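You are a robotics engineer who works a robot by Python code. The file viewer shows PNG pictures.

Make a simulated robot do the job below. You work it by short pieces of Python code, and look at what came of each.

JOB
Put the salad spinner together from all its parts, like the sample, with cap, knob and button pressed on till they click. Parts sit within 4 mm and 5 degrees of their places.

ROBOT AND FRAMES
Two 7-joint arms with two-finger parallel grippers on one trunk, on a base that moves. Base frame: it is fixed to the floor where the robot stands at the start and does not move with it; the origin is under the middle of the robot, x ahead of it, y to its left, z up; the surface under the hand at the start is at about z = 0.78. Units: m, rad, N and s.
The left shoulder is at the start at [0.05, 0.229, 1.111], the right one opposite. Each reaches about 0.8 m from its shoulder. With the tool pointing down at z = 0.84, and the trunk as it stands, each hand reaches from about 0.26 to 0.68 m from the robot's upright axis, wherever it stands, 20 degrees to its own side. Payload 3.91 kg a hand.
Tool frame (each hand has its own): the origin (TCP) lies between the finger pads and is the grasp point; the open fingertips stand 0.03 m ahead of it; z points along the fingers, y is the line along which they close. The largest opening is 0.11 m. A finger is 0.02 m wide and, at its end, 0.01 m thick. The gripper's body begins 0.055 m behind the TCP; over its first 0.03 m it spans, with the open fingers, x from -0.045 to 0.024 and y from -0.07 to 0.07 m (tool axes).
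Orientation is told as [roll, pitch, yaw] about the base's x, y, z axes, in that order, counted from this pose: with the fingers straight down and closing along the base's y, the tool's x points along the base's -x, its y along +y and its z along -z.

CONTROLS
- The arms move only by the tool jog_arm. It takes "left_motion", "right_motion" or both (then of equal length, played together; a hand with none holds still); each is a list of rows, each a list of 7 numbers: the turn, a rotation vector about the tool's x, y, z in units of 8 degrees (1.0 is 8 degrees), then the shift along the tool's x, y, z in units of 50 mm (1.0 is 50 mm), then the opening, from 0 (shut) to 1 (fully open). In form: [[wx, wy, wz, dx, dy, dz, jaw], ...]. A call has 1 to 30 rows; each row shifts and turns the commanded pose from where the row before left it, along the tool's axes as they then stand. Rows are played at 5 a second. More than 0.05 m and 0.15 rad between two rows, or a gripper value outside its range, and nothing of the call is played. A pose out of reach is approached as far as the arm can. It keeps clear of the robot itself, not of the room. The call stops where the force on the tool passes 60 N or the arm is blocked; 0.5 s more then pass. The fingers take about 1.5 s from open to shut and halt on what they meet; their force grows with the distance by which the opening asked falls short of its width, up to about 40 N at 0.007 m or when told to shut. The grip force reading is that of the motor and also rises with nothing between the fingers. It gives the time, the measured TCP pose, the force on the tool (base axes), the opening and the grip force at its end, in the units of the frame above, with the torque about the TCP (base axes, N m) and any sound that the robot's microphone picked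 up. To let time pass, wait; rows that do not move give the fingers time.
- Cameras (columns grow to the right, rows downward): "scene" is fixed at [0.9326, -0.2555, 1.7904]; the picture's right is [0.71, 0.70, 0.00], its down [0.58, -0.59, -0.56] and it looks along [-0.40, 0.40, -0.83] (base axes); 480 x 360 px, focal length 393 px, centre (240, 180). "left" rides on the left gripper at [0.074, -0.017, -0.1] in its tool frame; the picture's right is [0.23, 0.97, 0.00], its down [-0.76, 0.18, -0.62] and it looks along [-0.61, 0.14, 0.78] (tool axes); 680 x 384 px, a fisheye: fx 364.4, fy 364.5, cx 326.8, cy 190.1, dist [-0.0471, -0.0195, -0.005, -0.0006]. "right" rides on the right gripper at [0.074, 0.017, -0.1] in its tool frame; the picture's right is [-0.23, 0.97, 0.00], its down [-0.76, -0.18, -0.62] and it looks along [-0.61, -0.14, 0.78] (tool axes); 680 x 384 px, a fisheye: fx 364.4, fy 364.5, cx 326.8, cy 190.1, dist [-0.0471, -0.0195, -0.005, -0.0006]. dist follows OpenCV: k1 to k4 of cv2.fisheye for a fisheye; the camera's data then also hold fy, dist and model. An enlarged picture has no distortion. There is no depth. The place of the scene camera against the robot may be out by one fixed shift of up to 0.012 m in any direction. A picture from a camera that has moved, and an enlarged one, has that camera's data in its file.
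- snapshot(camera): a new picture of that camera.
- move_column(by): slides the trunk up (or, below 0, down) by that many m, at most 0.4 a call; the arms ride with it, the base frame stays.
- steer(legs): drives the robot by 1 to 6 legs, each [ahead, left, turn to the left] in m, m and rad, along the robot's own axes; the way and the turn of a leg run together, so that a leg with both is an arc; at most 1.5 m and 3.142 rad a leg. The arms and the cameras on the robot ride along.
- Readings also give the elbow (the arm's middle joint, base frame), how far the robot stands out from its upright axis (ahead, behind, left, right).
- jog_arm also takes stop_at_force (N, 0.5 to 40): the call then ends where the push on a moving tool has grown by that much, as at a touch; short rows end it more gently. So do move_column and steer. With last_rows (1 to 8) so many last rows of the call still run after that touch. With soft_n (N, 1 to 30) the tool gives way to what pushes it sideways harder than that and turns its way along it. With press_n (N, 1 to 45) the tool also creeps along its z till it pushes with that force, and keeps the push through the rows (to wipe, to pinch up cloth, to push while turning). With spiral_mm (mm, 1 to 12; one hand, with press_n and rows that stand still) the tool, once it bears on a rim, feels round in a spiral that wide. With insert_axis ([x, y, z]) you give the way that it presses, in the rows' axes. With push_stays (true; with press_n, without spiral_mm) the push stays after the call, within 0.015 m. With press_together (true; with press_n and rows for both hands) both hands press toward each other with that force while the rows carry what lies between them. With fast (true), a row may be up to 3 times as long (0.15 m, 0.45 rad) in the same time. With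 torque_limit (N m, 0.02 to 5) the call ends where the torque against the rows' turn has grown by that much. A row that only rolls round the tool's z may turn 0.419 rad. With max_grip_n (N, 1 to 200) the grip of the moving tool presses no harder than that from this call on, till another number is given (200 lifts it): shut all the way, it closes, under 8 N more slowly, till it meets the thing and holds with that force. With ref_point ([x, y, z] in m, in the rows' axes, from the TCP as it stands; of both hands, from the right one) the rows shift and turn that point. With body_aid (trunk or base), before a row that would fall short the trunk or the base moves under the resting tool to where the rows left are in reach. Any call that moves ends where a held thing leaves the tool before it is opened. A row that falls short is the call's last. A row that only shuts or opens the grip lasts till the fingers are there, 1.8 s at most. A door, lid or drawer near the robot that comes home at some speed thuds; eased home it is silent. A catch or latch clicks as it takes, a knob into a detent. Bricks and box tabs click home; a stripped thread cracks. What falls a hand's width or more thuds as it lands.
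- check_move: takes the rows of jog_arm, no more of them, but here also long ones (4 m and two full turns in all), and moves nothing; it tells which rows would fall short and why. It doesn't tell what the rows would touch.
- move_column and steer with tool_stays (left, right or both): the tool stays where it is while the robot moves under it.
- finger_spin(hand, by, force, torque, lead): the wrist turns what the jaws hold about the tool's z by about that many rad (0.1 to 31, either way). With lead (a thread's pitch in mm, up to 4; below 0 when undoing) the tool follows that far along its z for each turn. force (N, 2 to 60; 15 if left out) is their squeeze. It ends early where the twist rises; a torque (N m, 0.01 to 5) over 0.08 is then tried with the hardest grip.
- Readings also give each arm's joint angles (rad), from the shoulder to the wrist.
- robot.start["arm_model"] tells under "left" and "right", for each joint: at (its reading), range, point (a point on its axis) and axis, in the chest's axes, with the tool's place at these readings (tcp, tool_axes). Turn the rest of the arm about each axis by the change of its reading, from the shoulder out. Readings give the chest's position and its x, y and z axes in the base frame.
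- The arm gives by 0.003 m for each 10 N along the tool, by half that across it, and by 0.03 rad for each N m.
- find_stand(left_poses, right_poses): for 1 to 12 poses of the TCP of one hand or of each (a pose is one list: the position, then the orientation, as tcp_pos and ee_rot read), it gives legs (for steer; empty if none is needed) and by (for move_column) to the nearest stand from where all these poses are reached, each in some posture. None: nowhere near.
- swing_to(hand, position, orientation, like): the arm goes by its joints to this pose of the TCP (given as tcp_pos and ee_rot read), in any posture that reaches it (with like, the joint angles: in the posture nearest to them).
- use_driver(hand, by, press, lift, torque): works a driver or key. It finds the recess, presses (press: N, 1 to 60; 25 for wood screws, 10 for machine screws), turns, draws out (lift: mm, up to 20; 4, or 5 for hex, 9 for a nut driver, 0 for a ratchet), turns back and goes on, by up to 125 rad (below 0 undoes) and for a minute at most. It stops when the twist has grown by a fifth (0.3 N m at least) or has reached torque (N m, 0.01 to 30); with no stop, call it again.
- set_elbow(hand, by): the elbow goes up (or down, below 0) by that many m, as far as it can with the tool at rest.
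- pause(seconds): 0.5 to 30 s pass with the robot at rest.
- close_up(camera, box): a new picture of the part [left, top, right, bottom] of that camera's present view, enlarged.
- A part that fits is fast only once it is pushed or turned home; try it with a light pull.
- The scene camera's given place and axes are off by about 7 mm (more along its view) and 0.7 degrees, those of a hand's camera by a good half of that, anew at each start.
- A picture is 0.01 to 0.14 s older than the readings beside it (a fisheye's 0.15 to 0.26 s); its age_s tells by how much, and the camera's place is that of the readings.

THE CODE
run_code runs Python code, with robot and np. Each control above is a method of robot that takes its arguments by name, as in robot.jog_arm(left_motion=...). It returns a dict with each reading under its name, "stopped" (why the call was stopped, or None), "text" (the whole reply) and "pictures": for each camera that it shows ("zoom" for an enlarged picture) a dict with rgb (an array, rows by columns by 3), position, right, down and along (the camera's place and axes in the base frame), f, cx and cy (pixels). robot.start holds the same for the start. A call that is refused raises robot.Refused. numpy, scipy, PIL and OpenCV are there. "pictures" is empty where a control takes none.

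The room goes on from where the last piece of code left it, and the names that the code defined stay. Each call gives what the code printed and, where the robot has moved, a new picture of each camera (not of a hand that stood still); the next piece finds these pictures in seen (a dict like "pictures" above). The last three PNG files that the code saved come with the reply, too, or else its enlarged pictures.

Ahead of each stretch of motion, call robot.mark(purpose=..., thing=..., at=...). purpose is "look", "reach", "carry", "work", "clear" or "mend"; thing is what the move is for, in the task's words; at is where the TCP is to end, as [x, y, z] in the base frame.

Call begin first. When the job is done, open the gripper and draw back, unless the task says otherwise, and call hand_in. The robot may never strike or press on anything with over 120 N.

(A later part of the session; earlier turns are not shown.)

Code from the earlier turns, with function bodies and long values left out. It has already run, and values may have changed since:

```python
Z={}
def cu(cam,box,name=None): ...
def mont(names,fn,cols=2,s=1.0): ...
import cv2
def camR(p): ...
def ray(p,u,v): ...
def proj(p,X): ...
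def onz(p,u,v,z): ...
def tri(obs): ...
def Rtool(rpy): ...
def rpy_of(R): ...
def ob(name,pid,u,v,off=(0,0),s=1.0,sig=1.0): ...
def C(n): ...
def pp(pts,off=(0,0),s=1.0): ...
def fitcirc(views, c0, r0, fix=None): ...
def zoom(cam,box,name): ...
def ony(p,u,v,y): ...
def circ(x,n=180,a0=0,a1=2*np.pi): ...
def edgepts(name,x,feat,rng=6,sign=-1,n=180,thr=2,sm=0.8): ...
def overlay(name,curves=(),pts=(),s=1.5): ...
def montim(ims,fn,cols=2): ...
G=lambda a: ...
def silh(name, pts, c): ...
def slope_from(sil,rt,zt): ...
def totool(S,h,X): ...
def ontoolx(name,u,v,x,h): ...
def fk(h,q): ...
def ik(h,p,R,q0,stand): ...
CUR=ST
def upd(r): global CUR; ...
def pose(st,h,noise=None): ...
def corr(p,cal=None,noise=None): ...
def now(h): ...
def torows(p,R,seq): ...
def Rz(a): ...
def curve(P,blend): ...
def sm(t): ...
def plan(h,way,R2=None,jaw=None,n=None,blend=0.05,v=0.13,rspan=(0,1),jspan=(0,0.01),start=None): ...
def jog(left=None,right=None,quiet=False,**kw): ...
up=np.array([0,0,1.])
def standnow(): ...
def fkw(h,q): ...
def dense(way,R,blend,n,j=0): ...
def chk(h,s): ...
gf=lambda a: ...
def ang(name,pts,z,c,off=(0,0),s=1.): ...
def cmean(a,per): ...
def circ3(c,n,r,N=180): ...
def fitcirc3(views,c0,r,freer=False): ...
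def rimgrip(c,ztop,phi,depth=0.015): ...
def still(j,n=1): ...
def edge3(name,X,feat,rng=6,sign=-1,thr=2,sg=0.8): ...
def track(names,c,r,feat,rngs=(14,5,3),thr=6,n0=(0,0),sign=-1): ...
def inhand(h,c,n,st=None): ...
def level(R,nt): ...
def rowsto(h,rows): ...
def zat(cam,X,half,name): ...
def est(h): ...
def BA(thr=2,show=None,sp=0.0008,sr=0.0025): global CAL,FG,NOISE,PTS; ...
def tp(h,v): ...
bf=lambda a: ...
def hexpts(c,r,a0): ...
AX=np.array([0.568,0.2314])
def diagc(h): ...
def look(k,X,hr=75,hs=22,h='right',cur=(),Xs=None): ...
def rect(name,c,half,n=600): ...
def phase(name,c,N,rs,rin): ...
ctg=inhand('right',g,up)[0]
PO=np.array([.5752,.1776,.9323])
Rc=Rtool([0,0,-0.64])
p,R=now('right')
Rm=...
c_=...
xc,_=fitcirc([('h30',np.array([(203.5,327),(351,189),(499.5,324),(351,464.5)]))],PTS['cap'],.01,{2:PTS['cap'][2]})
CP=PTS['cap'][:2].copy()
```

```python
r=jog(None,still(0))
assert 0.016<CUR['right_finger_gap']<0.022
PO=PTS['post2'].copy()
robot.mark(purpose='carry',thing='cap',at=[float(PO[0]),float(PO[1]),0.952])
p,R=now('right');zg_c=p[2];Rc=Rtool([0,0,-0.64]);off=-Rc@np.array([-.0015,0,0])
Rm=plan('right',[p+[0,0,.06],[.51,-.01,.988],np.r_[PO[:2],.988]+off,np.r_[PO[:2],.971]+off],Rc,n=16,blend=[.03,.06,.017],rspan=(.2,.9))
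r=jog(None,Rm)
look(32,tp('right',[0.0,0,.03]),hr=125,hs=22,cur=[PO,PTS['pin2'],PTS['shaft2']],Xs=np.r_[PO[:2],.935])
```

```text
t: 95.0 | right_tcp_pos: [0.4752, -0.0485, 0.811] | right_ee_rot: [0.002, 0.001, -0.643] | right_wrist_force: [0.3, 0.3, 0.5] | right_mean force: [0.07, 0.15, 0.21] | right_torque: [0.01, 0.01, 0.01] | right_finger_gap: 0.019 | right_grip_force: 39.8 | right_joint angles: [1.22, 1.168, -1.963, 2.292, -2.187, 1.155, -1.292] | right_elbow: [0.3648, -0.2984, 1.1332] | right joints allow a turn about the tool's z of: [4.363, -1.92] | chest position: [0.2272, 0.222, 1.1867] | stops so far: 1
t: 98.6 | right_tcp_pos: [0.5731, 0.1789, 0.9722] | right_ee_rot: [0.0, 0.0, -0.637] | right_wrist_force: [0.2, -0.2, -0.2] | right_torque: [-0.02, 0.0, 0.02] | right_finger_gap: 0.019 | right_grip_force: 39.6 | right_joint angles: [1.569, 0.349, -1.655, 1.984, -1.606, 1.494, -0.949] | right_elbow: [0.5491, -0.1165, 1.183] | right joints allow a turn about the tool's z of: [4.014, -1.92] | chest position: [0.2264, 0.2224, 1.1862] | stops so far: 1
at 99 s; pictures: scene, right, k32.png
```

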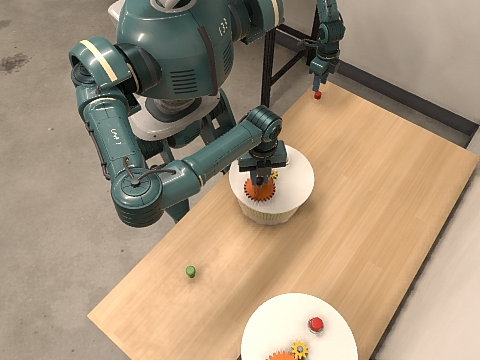

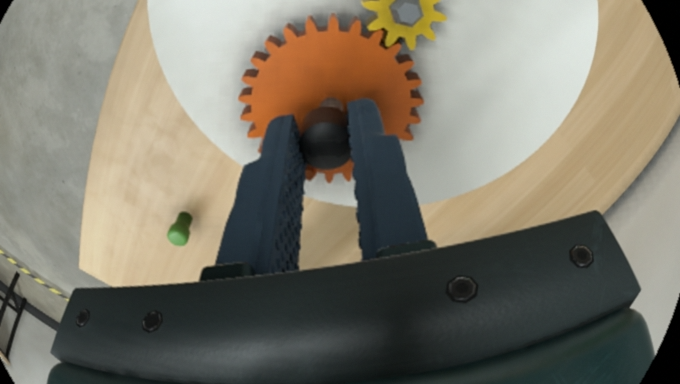

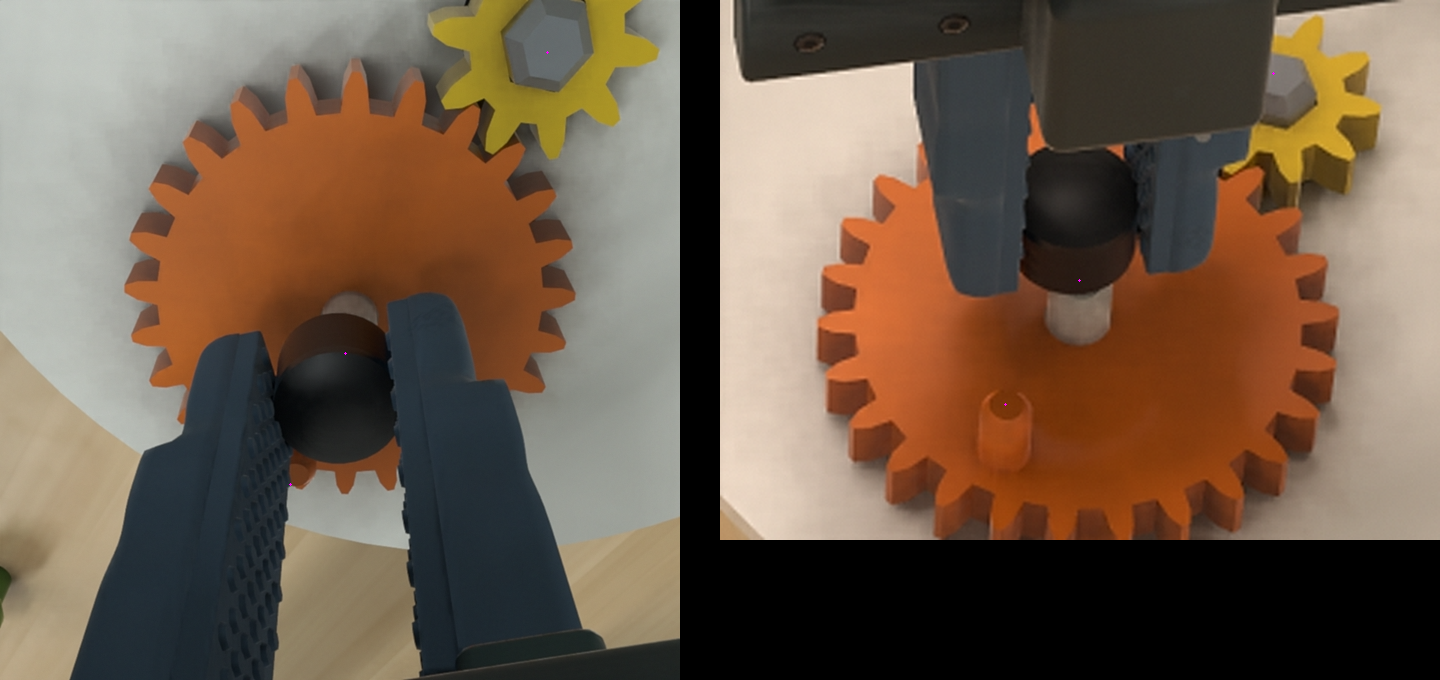

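```python
ob('h32','shaft2',549.5,41);ob('h32','pin2',296,475,sig=2)
BA(show=['post2','pin2','shaft2']);PO=PTS['post2'].copy()
zat('right',tp('right',[0,0,.025]),55,'h32b');zat('scene',np.r_[PO[:2],.942],10,'s32b')
xc,sd=fitcirc([('h32',np.array([(340,351),(339,463),(274,408),(295,366),(300,452),(380,452.)])),('s32',pp([(1080,247),(1040,232),(1120,232),(1045,157),(1115,157)],(720,0),1.5))],tp('right',[0,0,.018]),.01);print(xc,sd,inhand('right',xc[:3],up))
gm=lambda im:(255*(im/255.)**0.55).astype(np.uint8)
cur=[circ(xc,24),circ(xc-[0,0,.012,0],24),circ([*PO[:2],.9205,.005],16)]
montim([gm(overlay('h32b',cur,s=1)),gm(overlay('s32b',cur,s=1.5))],'o28.png',2)
```

```text
s14_f ('F', 'left', 1, 1) [-3.5 -3.5]
56.8 {'scene': array([ 0.001 , -0.0001,  0.012 , -0.0089, -0.0003, -0.0016]), 'left': array([-0.0015, -0.0009, -0.0009, -0.01  ,  0.01  ,  0.0064]), 'right': array([-0.0002,  0.001 ,  0.0101, -0.0026, -0.001 ,  0.001 ])} [0.0097 0.0008 0.0282 0.7805]
post2 [0.5753 0.1781 0.9316]
pin2 [0.5843 0.1516 0.9351]
shaft2 [0.5676 0.2322 0.9259]
{(26, 'right'): array([ 0.7, -1. ,  0.5, -0.4, -0.3, -0. ]), (27, 'right'): array([-0.4, -0.4, -0.1, -0.1,  0.1, -0. ]), (31, 'right'): array([-0.5,  0.7, -0.5,  0.1,  0.1, -0. ]), (33, 'right'): array([-1. ,  0.5, -0.6,  0.3,  0.3, -0.2]), (34, 'right'): array([-0.8, -0. , -0.5,  0.1,  0. , -0.2]), (36, 'right'): array([ 1.2, -0.1,  0.5,  0.3, -0.6, -1. ]), (38, 'right'): array([-0.3,  0.1, -1. , -0.2,  0.1,  1.1]), (40, 'right'): array([ 0.4, -1.4,  0.5, -0.4, -0.1, -0. ]), (43, 'right'): array([ 0.4, -1.1,  0.8, -0.1, -0.2, -0.6])}
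[0.5735 0.1775 0.9547 0.0098] 0.53 (array([-0.0002, -0.0003,  0.0183]), array([-0.0002,  0.    , -1.    ]))
at 99 s; pictures: o28.png
```

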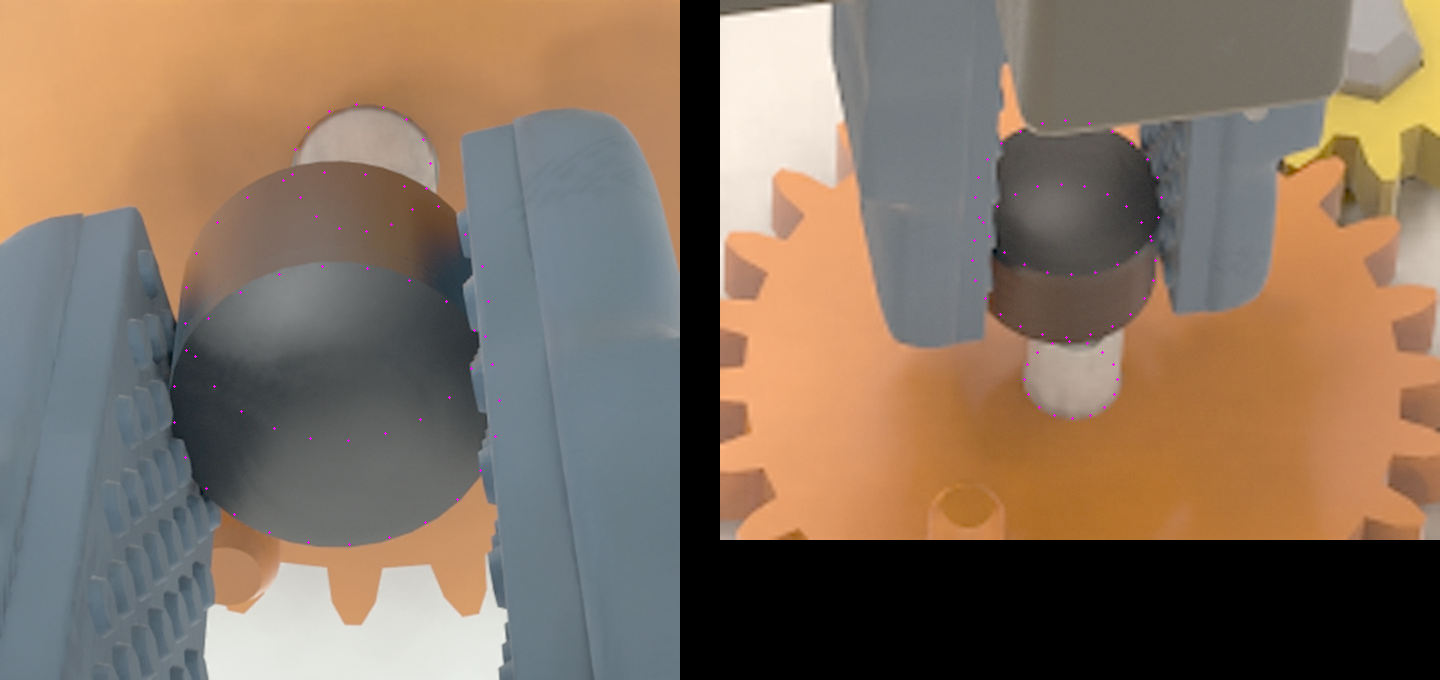

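```python
p,R=now('right');dxy=np.array([.0016,.0004,0])
r=jog(None,plan('right',[p+dxy-[0,0,.006],p+dxy-[0,0,.0215]],n=10,blend=.003),stop_at_force=5)
look(33,tp('right',[0.0,0,.025]),hr=60,hs=12,Xs=np.r_[PO[:2],.93],cur=[circ([*PO[:2],.9205,.01],24)])
```

```text
t: 101.2 | right_tcp_pos: [0.5733, 0.1787, 0.9537] | right_ee_rot: [0.0, 0.001, -0.635] | right_wrist_force: [0.9, 0.0, 0.4] | right_torque: [0.02, 0.01, 0.03] | right_finger_gap: 0.019 | right_grip_force: 40.0 | right_joint angles: [1.538, 0.346, -1.682, 1.972, -1.646, 1.47, -0.955] | right_elbow: [0.5497, -0.1187, 1.1752] | right joints allow a turn about the tool's z of: [4.014, -1.92] | chest position: [0.2264, 0.2224, 1.1862] | stops so far: 1 | stopped in row 10 (right hand): the force on the tool changed by as much as was asked; the commanded pose now lies on the row's line, as far along as the tool got
at 101 s; pictures: scene, right, k33.png
```

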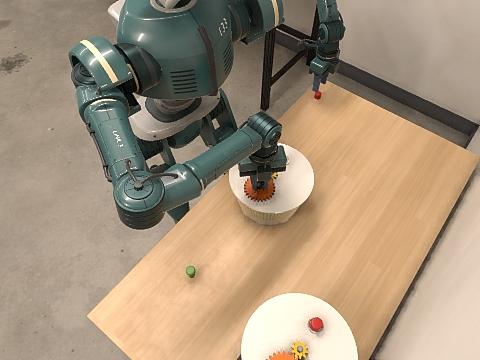

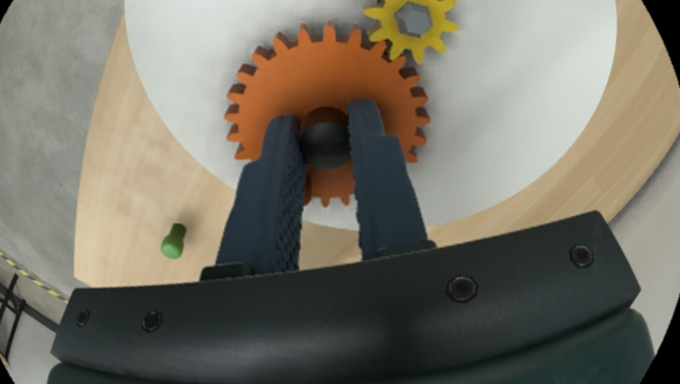

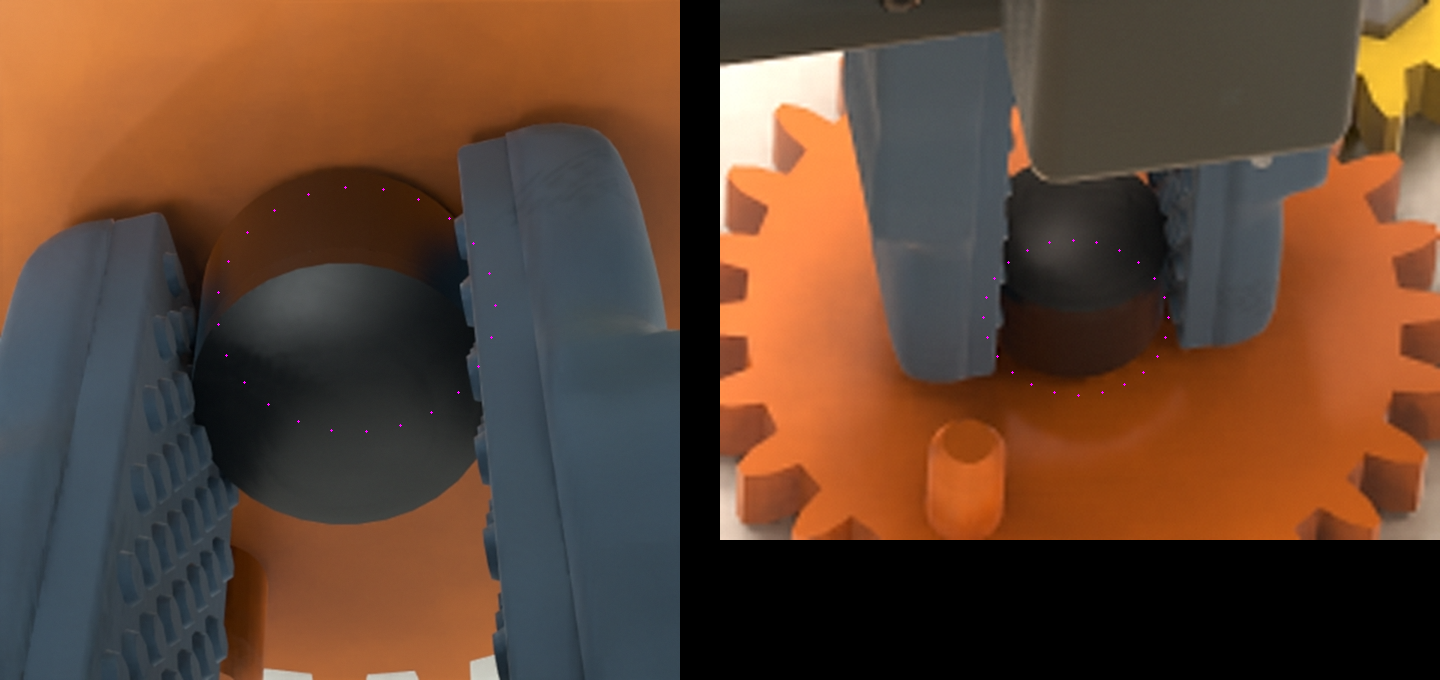

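```python
robot.mark(purpose='work',thing='cap',at=list(map(float,now('right')[0]-[0,0,.0025])))
r=jog(None,still(0,6),press_n=25)
```

```text
t: 102.7 | right_tcp_pos: [0.5739, 0.1782, 0.9522] | right_ee_rot: [0.002, -0.002, -0.634] | right_wrist_force: [-1.8, -3.3, 23.6] | right_mean force: [-1.39, -2.98, 20.45] | right_torque: [-0.08, 0.13, -0.01] | right_finger_gap: 0.019 | right_grip_force: 40.7 | right_joint angles: [1.534, 0.346, -1.684, 1.969, -1.653, 1.468, -0.956] | right_elbow: [0.5501, -0.1204, 1.1728] | right joints allow a turn about the tool's z of: [4.014, -1.92] | chest position: [0.2265, 0.2228, 1.187] | heard: snap | stops so far: 1
at 103 s; pictures: scene
```

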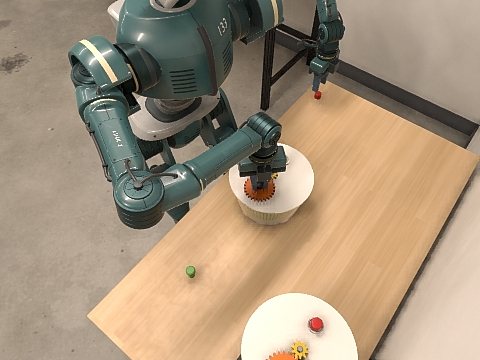

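```python
def shot(k,h,X,Xs):
    zoom(h,[220,0,460,200],'h%s'%k);zat('scene',Xs,26,'s%s'%k)
shot('34a','right',None,np.r_[PO[:2],.92])
z0=now('right')[0][2]
r=upd(robot.pause(seconds=0.5));print(r['right_tcp_pos'],r.get('right_mean force'))
```

```text
[0.5739, 0.1782, 0.9522] [-1.26, -3.71, 23.29]
at 103 s; pictures: scene, 329_zoom.png, 331_zoom.png
```

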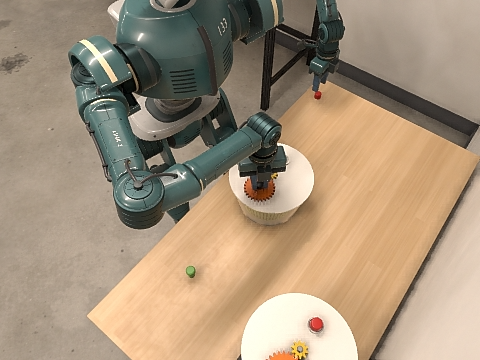

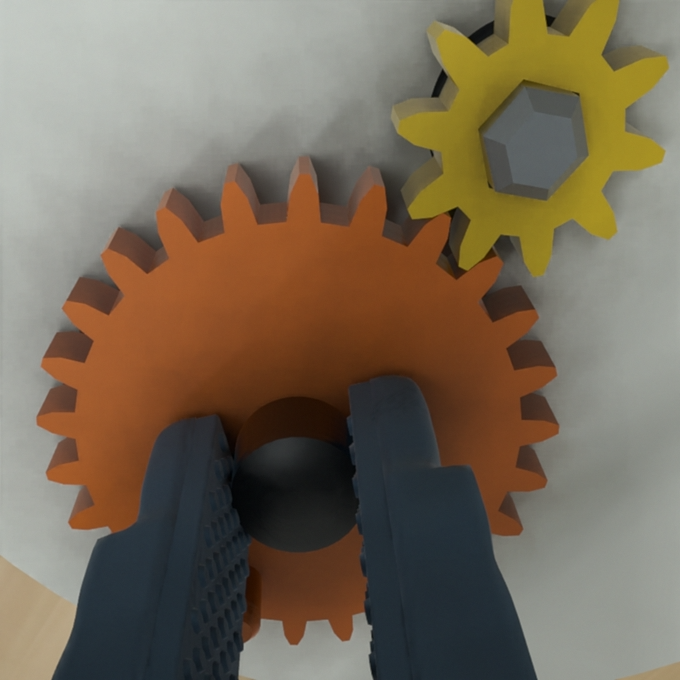

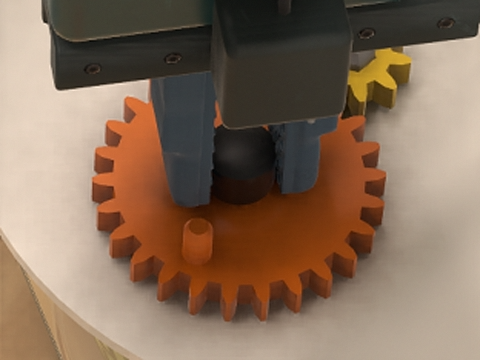

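```python
def dz(v,j=0): return [[0,0,0,0,0,float(-v/.05),float(j/.11)]]
r=jog(None,dz(.0015)*2+still(0,2))
f=CUR['right_mean force'][2];print(f,now('right')[0][2]-z0)
if f>2:
    k=0.003/max(23.3-f,5);need=f*k+0.0022;print('need',need)
    r=jog(None,dz(need/3)*3+still(0,3))
print(now('right')[0][2]-z0)
shot('34b','right',None,np.r_[PO[:2],.92])
def ana(a,b): 
    A=Z[a]['rgb'].mean(2);B=Z[b]['rgb'].mean(2);return np.dstack([A,B,B]).astype(np.uint8)
montim([ana('h34a','h34b'),cv2.resize(ana('s34a','s34b'),None,fx=1.5,fy=1.5)],'o29.png',2)
```

```text
t: 104.0 | right_tcp_pos: [0.5739, 0.1782, 0.9522] | right_ee_rot: [0.002, -0.002, -0.634] | right_wrist_force: [-1.6, -2.7, 18.2] | right_mean force: [-0.64, -2.99, 18.4] | right_torque: [-0.06, 0.1, 0.02] | right_finger_gap: 0.019 | right_grip_force: 39.8 | right_joint angles: [1.534, 0.346, -1.682, 1.969, -1.653, 1.468, -0.956] | right_elbow: [0.5501, -0.1204, 1.1728] | right joints allow a turn about the tool's z of: [4.014, -1.92] | chest position: [0.2267, 0.2229, 1.187] | stops so far: 1
18.4 0.0
need 0.01324
t: 105.3 | right_tcp_pos: [0.5744, 0.1789, 0.9561] | right_ee_rot: [-0.002, -0.002, -0.634] | right_wrist_force: [0.3, 0.4, -2.0] | right_mean force: [-0.42, 0.15, -2.67] | right_torque: [-0.11, -0.05, 0.02] | right_finger_gap: 0.019 | right_grip_force: 39.8 | right_joint angles: [1.545, 0.346, -1.676, 1.972, -1.639, 1.478, -0.955] | right_elbow: [0.55, -0.1183, 1.1771] | right joints allow a turn about the tool's z of: [4.014, -1.92] | chest position: [0.2267, 0.2213, 1.1866] | stops so far: 1
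0.0038999999999999035
at 105 s; pictures: scene, right, o29.png
```

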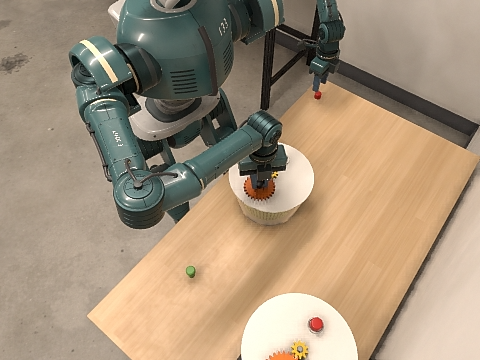

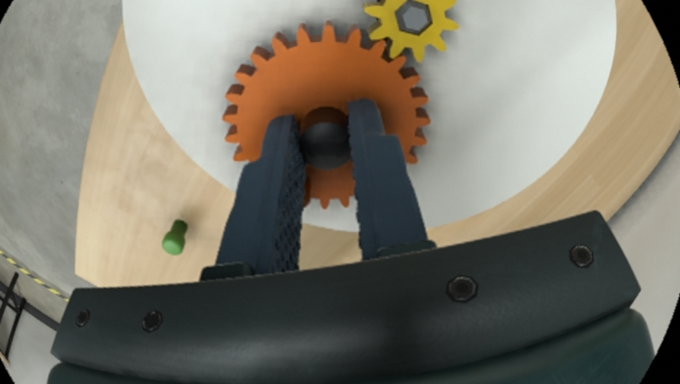

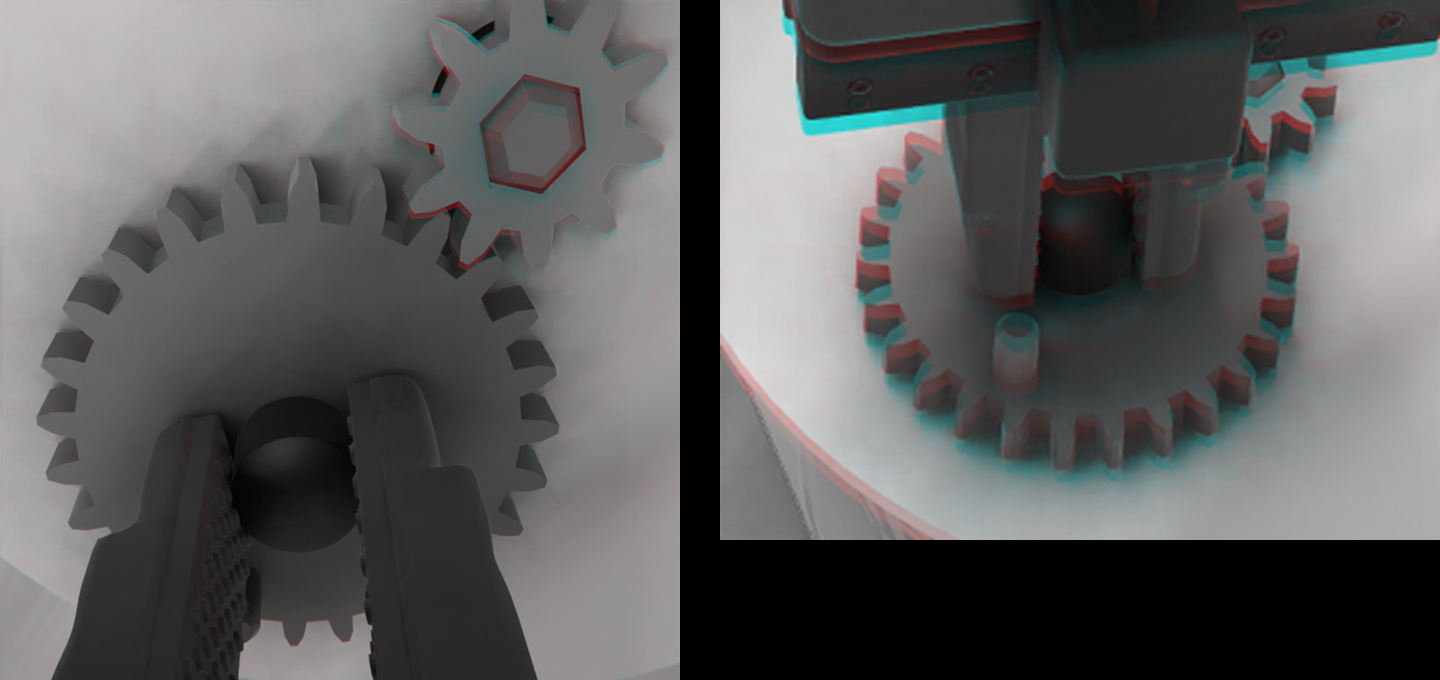

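```python
r=jog(None,dz(-.0017)*3+still(0,2))
p,R=now('right');KN=PTS['knob'][:2].copy();print(PTS['knob'])
robot.mark(purpose='clear',thing='cap',at=list(map(float,p+[0,0,.035])))
r=jog(None,still(0.034))
p,R=now('right')
robot.mark(purpose='reach',thing='knob',at=[float(KN[0]),float(KN[1]),0.826])
Rm=plan('right',[np.r_[p[:2],.992],[.578,.0,.985],np.r_[KN,.91],np.r_[KN,.865]],Rc,n=15,blend=[.018,.05,.04],jaw=0.042,jspan=(.25,.6))
c_=chk('right',rowsto('right',Rm));print(c_)
assert c_.startswith('every')
r=jog(None,Rm)
zat('right',PTS['knob']-[0,0,.012],60,'h35');zat('scene',np.r_[PO[:2]*.7+AX*.3,.925],28,'s35')
montim([overlay('h35',[PTS['knob']],s=1),overlay('s35',[PTS['pin2'],PTS['shaft2']],s=1.5)],'o30.png',2)
```

```text
t: 106.4 | right_tcp_pos: [0.5737, 0.1789, 0.9518] | right_ee_rot: [0.002, 0.003, -0.634] | right_wrist_force: [0.4, -0.3, -2.1] | right_mean force: [0.21, -0.42, -1.95] | right_torque: [0.0, 0.0, 0.01] | right_finger_gap: 0.019 | right_grip_force: 40.1 | right_joint angles: [1.534, 0.346, -1.682, 1.972, -1.651, 1.47, -0.953] | right_elbow: [0.5472, -0.1194, 1.1747] | right joints allow a turn about the tool's z of: [4.014, -1.92] | chest position: [0.2267, 0.2213, 1.1866] | stops so far: 1
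[ 0.5794 -0.0785  0.8165]
t: 107.4 | right_tcp_pos: [0.5745, 0.1784, 0.9544] | right_ee_rot: [0.002, 0.003, -0.634] | right_wrist_force: [-0.1, 0.5, -0.3] | right_mean force: [-0.01, -0.02, -1.1] | right_torque: [0.0, 0.0, 0.0] | right_finger_gap: 0.0338 | right_grip_force: 0.1 | right_joint angles: [1.536, 0.347, -1.681, 1.972, -1.649, 1.47, -0.955] | right_elbow: [0.5472, -0.1194, 1.1747] | right joints allow a turn about the tool's z of: [4.014, -1.92] | chest position: [0.2266, 0.2213, 1.1866] | stops so far: 1
every row is in reach
t: 110.9 | right_tcp_pos: [0.5785, -0.079, 0.8654] | right_ee_rot: [-0.001, -0.003, -0.643] | right_wrist_force: [-0.8, 0.0, -0.3] | right_torque: [-0.04, 0.0, 0.05] | right_finger_gap: 0.041 | right_grip_force: 0.0 | right_joint angles: [1.363, 1.108, -1.784, 2.042, -1.848, 1.265, -1.592] | right_elbow: [0.3897, -0.2915, 1.1517] | right joints allow a turn about the tool's z of: [4.538, -1.396] | chest position: [0.2266, 0.2213, 1.1869] | stops so far: 1
at 111 s; pictures: scene, right, o30.png
```

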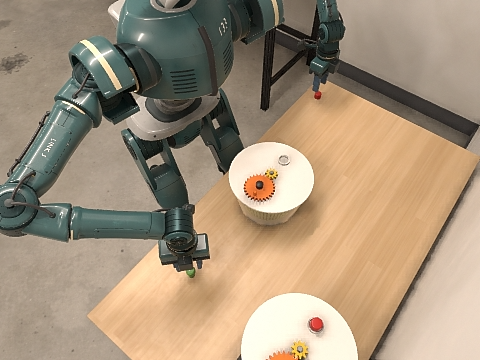

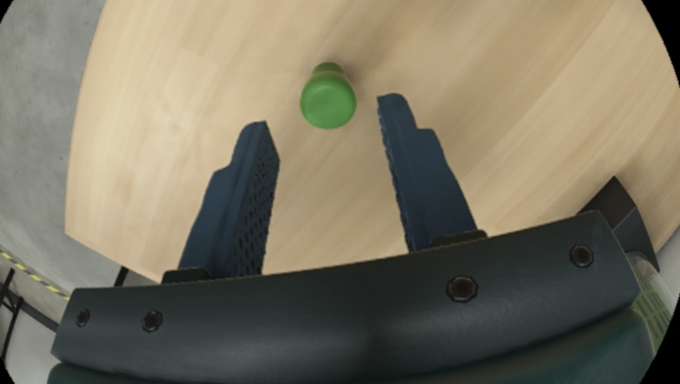

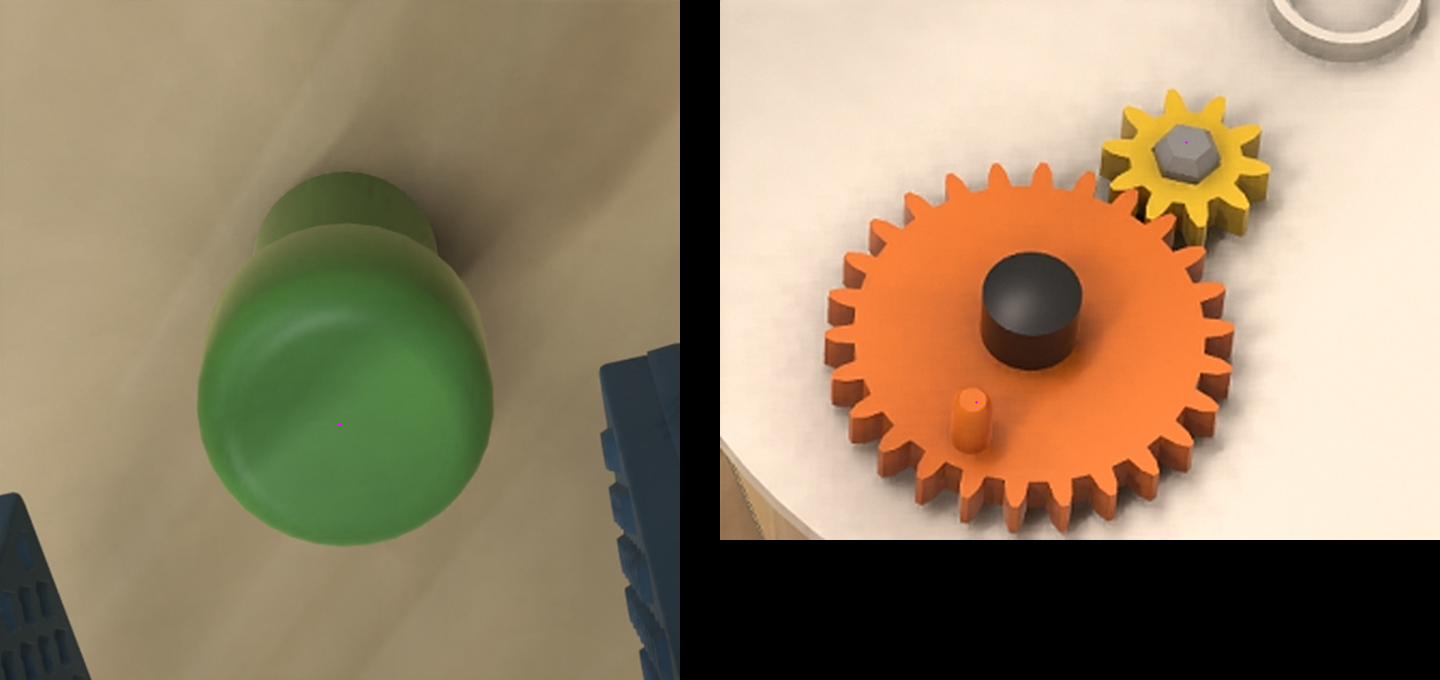

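```python
ob('h35','knob',345.5,432,sig=4)
BA(show=['knob']);print(inhand('right',PTS['knob'],up))
KN=PTS['knob'][:2].copy()
r=jog(None,plan('right',[np.r_[KN,0.85],np.r_[KN,0.828]],Rc,n=6,blend=.005,jaw=0.036,jspan=(0,.8),start=est('right')))
zat('right',PTS['knob']-[0,0,.01],70,'r36')
montim([overlay('r36',[circ([*tp('right',[0,0,.016]),.012],40)],s=1)],'o31.png',1)
```

```text
s14_f ('F', 'left', 1, 1) [-3.5 -3.4]
57.1 {'scene': array([ 0.0009, -0.0003,  0.012 , -0.0091, -0.0002, -0.0017]), 'left': array([-0.0015, -0.0009, -0.0009, -0.0103,  0.01  ,  0.0064]), 'right': array([-0.0002,  0.001 ,  0.01  , -0.0029, -0.0009,  0.001 ])} [0.0097 0.0008 0.0281 0.7806]
knob [ 0.5795 -0.0785  0.8167]
{(27, 'right'): array([-0.3, -0.4, -0. , -0.1,  0.1, -0. ]), (31, 'right'): array([-0.5,  0.8, -0.6,  0.1,  0.1, -0. ]), (33, 'right'): array([-1. ,  0.5, -0.5,  0.3,  0.3, -0.1]), (34, 'right'): array([-0.8, -0. , -0.4,  0.1,  0. , -0.3]), (36, 'right'): array([ 1.2, -0.1,  0.4,  0.3, -0.7, -1.1]), (38, 'right'): array([-0.3,  0.1, -1. , -0.2,  0.2,  1.4]), (40, 'right'): array([ 0.4, -1.4,  0.5, -0.5, -0.2, -0. ]), (43, 'right'): array([ 0.3, -1. ,  0.8, -0.2, -0.3, -1.1]), (51, 'right'): array([-0.5,  0.1, -0.2,  0. ,  0.2,  0. ])}
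(array([-0.0008,  0.0013,  0.0485]), array([-0.0028, -0.0011, -1.    ]))
t: 112.5 | right_tcp_pos: [0.5797, -0.0793, 0.8268] | right_ee_rot: [-0.003, -0.003, -0.642] | right_wrist_force: [0.4, -0.1, -0.6] | right_torque: [0.0, 0.01, -0.02] | right_finger_gap: 0.0371 | right_grip_force: 0.0 | right_joint angles: [1.286, 1.068, -1.81, 1.974, -1.911, 1.189, -1.587] | right_elbow: [0.3958, -0.2835, 1.1362] | right joints allow a turn about the tool's z of: [4.712, -1.396] | chest position: [0.2266, 0.2213, 1.1868] | stops so far: 1
at 113 s; pictures: scene, right, o31.png
```

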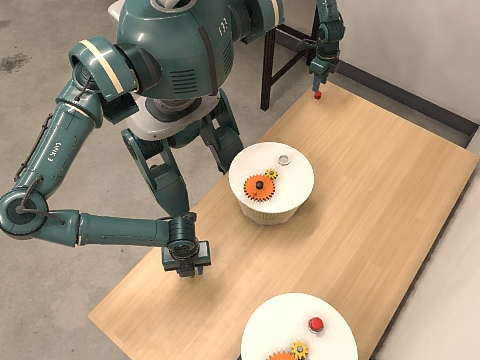

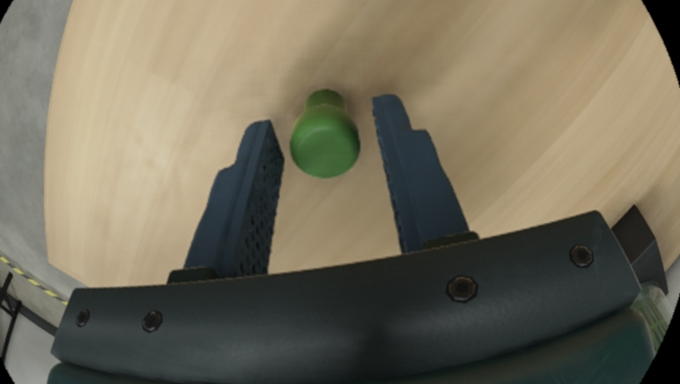

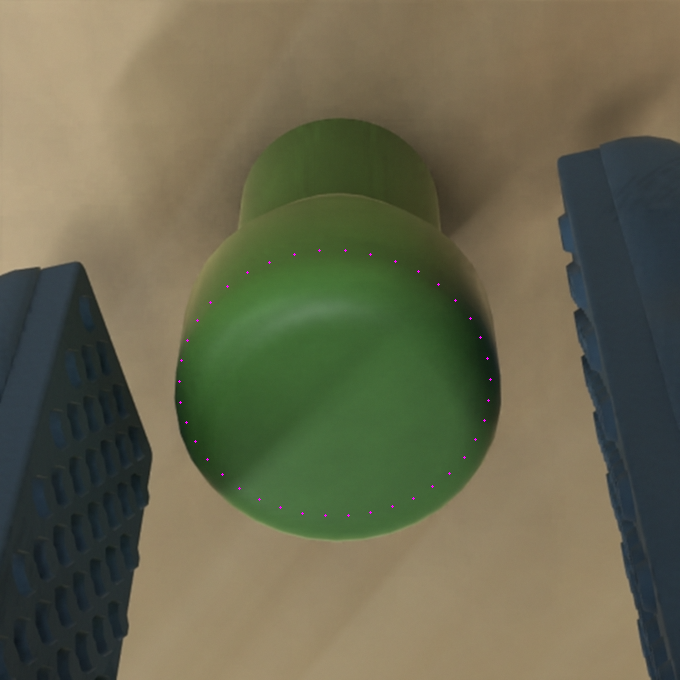

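```python
r=jog(None,still(0))
assert 0.019<CUR['right_finger_gap']<0.027
PI=onz(C('s35'),*pp((972.5,400),(720,0),1.5),PTS['pin2'][2]);print(PI)
robot.mark(purpose='carry',thing='knob',at=[float(PI[0]),float(PI[1]),0.967])
p,R=now('right');zg_k=p[2];off=-Rc@np.array([-.0005,0,0])
Rm=plan('right',[p+[0,0,.06],[.581,-.03,1.003],np.r_[PI[:2],1.003]+off,np.r_[PI[:2],.989]+off],Rc,n=16,blend=[.03,.06,.014],rspan=(.2,.9))
r=jog(None,Rm)
zat('right',tp('right',[0.015,0,.04]),125,'h37a')
zat('right',tp('right',[0,0,.03]),65,'h37');zat('scene',np.r_[PI[:2],.95],16,'s37')
cur=[circ([*tp('right',[0,0,.0465]),.009],24),circ([*tp('right',[0,0,.014]),.012],24),PI,PTS['shaft2']]
montim([overlay('h37',cur,s=1),overlay('s37',cur,s=1.7),overlay('h37a',cur,s=1)],'o32.png',2)
```

```text
t: 113.3 | right_tcp_pos: [0.5797, -0.0792, 0.8268] | right_ee_rot: [-0.001, -0.003, -0.637] | right_wrist_force: [-1.0, 0.3, -0.2] | right_mean force: [0.13, 0.18, 0.16] | right_torque: [0.02, -0.03, -0.02] | right_finger_gap: 0.0228 | right_grip_force: 39.7 | right_joint angles: [1.286, 1.068, -1.808, 1.974, -1.911, 1.189, -1.592] | right_elbow: [0.3958, -0.2835, 1.1362] | right joints allow a turn about the tool's z of: [4.712, -1.396] | chest position: [0.2266, 0.2213, 1.1868] | stops so far: 1
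[0.5833 0.1514 0.9352]
t: 116.9 | right_tcp_pos: [0.5831, 0.1535, 0.9898] | right_ee_rot: [-0.001, -0.003, -0.637] | right_wrist_force: [-0.2, 0.2, 0.7] | right_torque: [-0.02, 0.02, 0.0] | right_finger_gap: 0.0226 | right_grip_force: 39.6 | right_joint angles: [1.62, 0.428, -1.637, 1.997, -1.552, 1.515, -1.016] | right_elbow: [0.539, -0.1438, 1.1971] | right joints allow a turn about the tool's z of: [4.014, -1.92] | chest position: [0.2263, 0.222, 1.1855] | stops so far: 1
at 117 s; pictures: scene, right, o32.png
```

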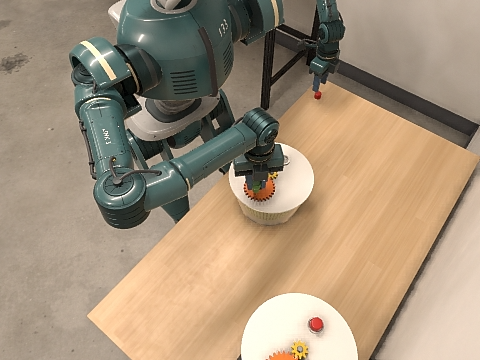

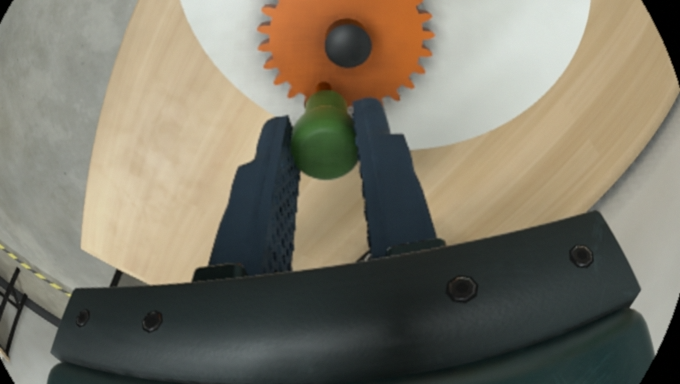

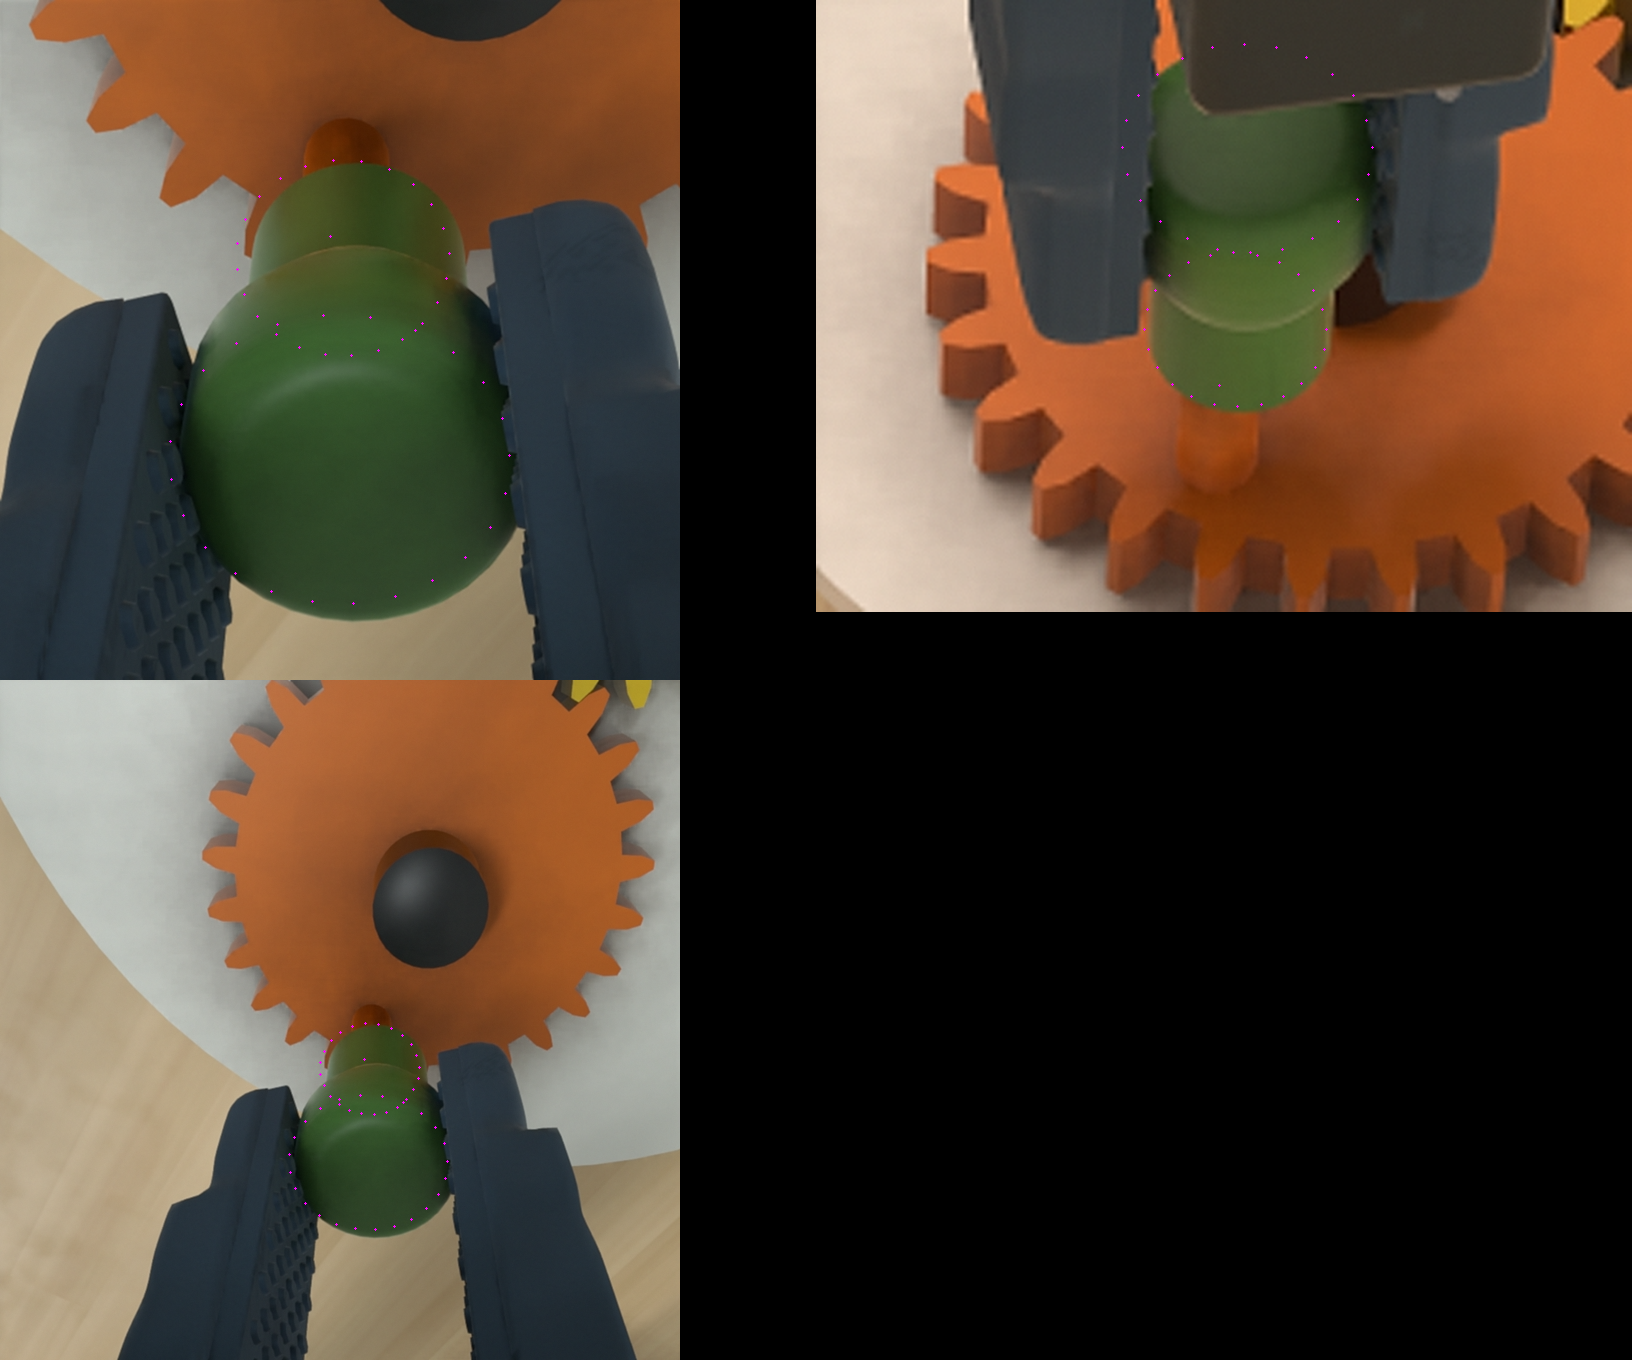

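```python
def rel(views,rA,rB,zB,c0,zA0):
    # views: [(name, ptsA(held), ptsB(target))] -> shift of held part that centres it, and its height
    best=None
    B=[fitcirc([(n,b)],[*c0,zB],rB,{2:zB,3:rB})[0][:2] for n,a,b in views]
    D=[np.array([B[i]-fitcirc([(n,a)],[*c0,z],rA,{2:z,3:rA})[0][:2] for i,(n,a,b) in enumerate(views)]) for z in(zA0,zA0+.001)]
    e0=D[0][0]-D[0][1];e1=D[1][0]-D[1][1]-e0;t=-e0@e1/(e1@e1);d_=D[0]+(D[1]-D[0])*t
    print('targets',B,'shifts mm',(d_*1000).round(2),'z',zA0+t*.001);return d_.mean(0),zA0+t*.001
dxy,zk=rel([('h37',np.array([(358,163),(300,179),(420,182),(263,217),(455,222.)]),np.array([(346,118),(304,158),(389,158),(317,129),(376,129.)])),
 ('s37',pp([(1240,412),(1150,335),(1331,338),(1180,392),(1302,392)],(816,0),1.7),pp([(1217,493),(1177,455),(1258,457),(1189,483),(1246,483)],(816,0),1.7))],.009,.004,.921,PI[:2],.943)
```

```text
targets [array([0.5836, 0.1532]), array([0.5833, 0.1516])] shifts mm [[-0.56 -1.01]
 [-0.87 -1.27]] z 0.9440443289222732
at 117 s; pictures: none, as the robot has not moved
```

```python
p,R=now('right');d3=np.r_[dxy,0]
r=jog(None,plan('right',[p+d3-[0,0,.005],p+d3-[0,0,.024]],n=10,blend=.003),stop_at_force=5)
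look(38,tp('right',[0.0,0,.03]),hr=65,hs=16,Xs=np.r_[PI[:2],.935],cur=[circ([*PI[:2],.921,.009],24)])
```

```text
t: 119.2 | right_tcp_pos: [0.5838, 0.1525, 0.9686] | right_ee_rot: [-0.001, -0.003, -0.637] | right_wrist_force: [0.2, -0.9, 3.2] | right_torque: [0.02, 0.05, 0.03] | right_finger_gap: 0.0226 | right_grip_force: 39.8 | right_joint angles: [1.58, 0.431, -1.67, 1.997, -1.604, 1.484, -1.016] | right_elbow: [0.5396, -0.1427, 1.1847] | right joints allow a turn about the tool's z of: [4.014, -1.92] | chest position: [0.2261, 0.222, 1.1856] | heard: snap | stops so far: 1
at 119 s; pictures: scene, right, k38.png
```

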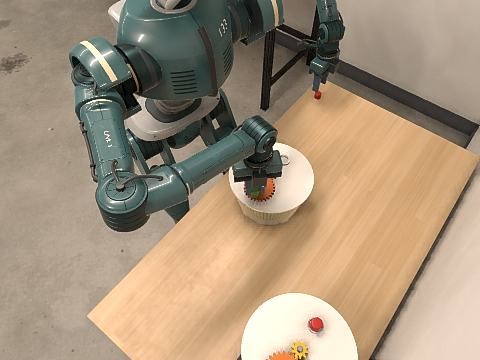

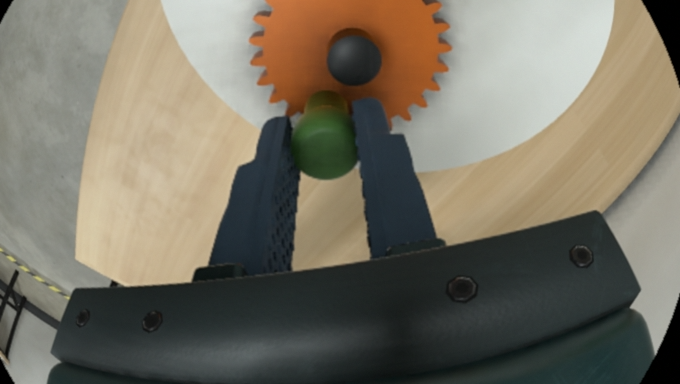

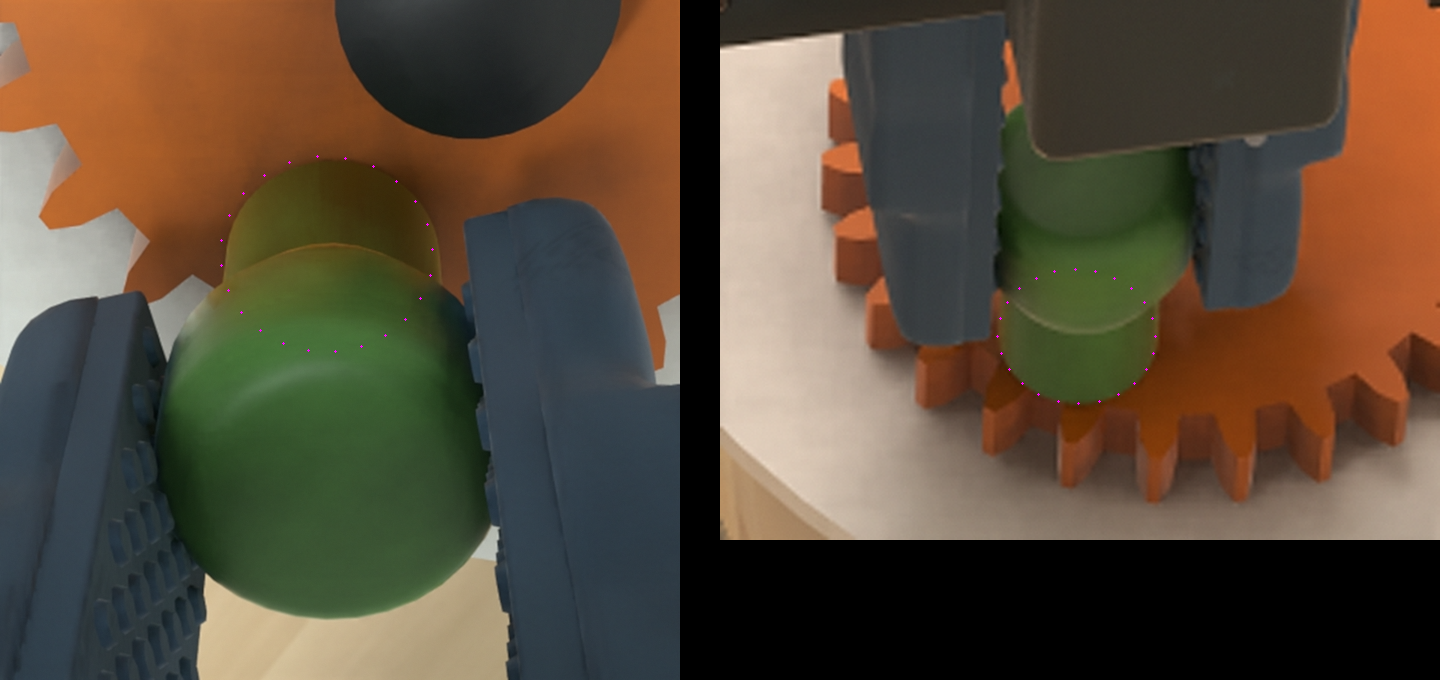

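```python
robot.mark(purpose='work',thing='knob',at=list(map(float,now('right')[0])))
shot('39a','right',None,np.r_[PI[:2],.92]);z0=now('right')[0][2]
r=jog(None,dz(.0017)*3+still(0,3));print(now('right')[0][2]-z0)
shot('39b','right',None,np.r_[PI[:2],.92])
montim([ana('h39a','h39b'),cv2.resize(ana('s39a','s39b'),None,fx=1.5,fy=1.5)],'o33.png',2)
```

```text
t: 120.5 | right_tcp_pos: [0.5835, 0.1515, 0.9709] | right_ee_rot: [-0.003, -0.005, -0.637] | right_wrist_force: [-0.5, -0.4, -1.1] | right_mean force: [0.25, 0.16, -2.35] | right_torque: [-0.05, -0.02, 0.01] | right_finger_gap: 0.0226 | right_grip_force: 39.9 | right_joint angles: [1.585, 0.431, -1.667, 1.998, -1.599, 1.489, -1.014] | right_elbow: [0.5378, -0.1442, 1.1883] | right joints allow a turn about the tool's z of: [4.014, -1.92] | chest position: [0.2264, 0.222, 1.1855] | stops so far: 1
0.0022999999999999687
at 121 s; pictures: scene, o33.png
```

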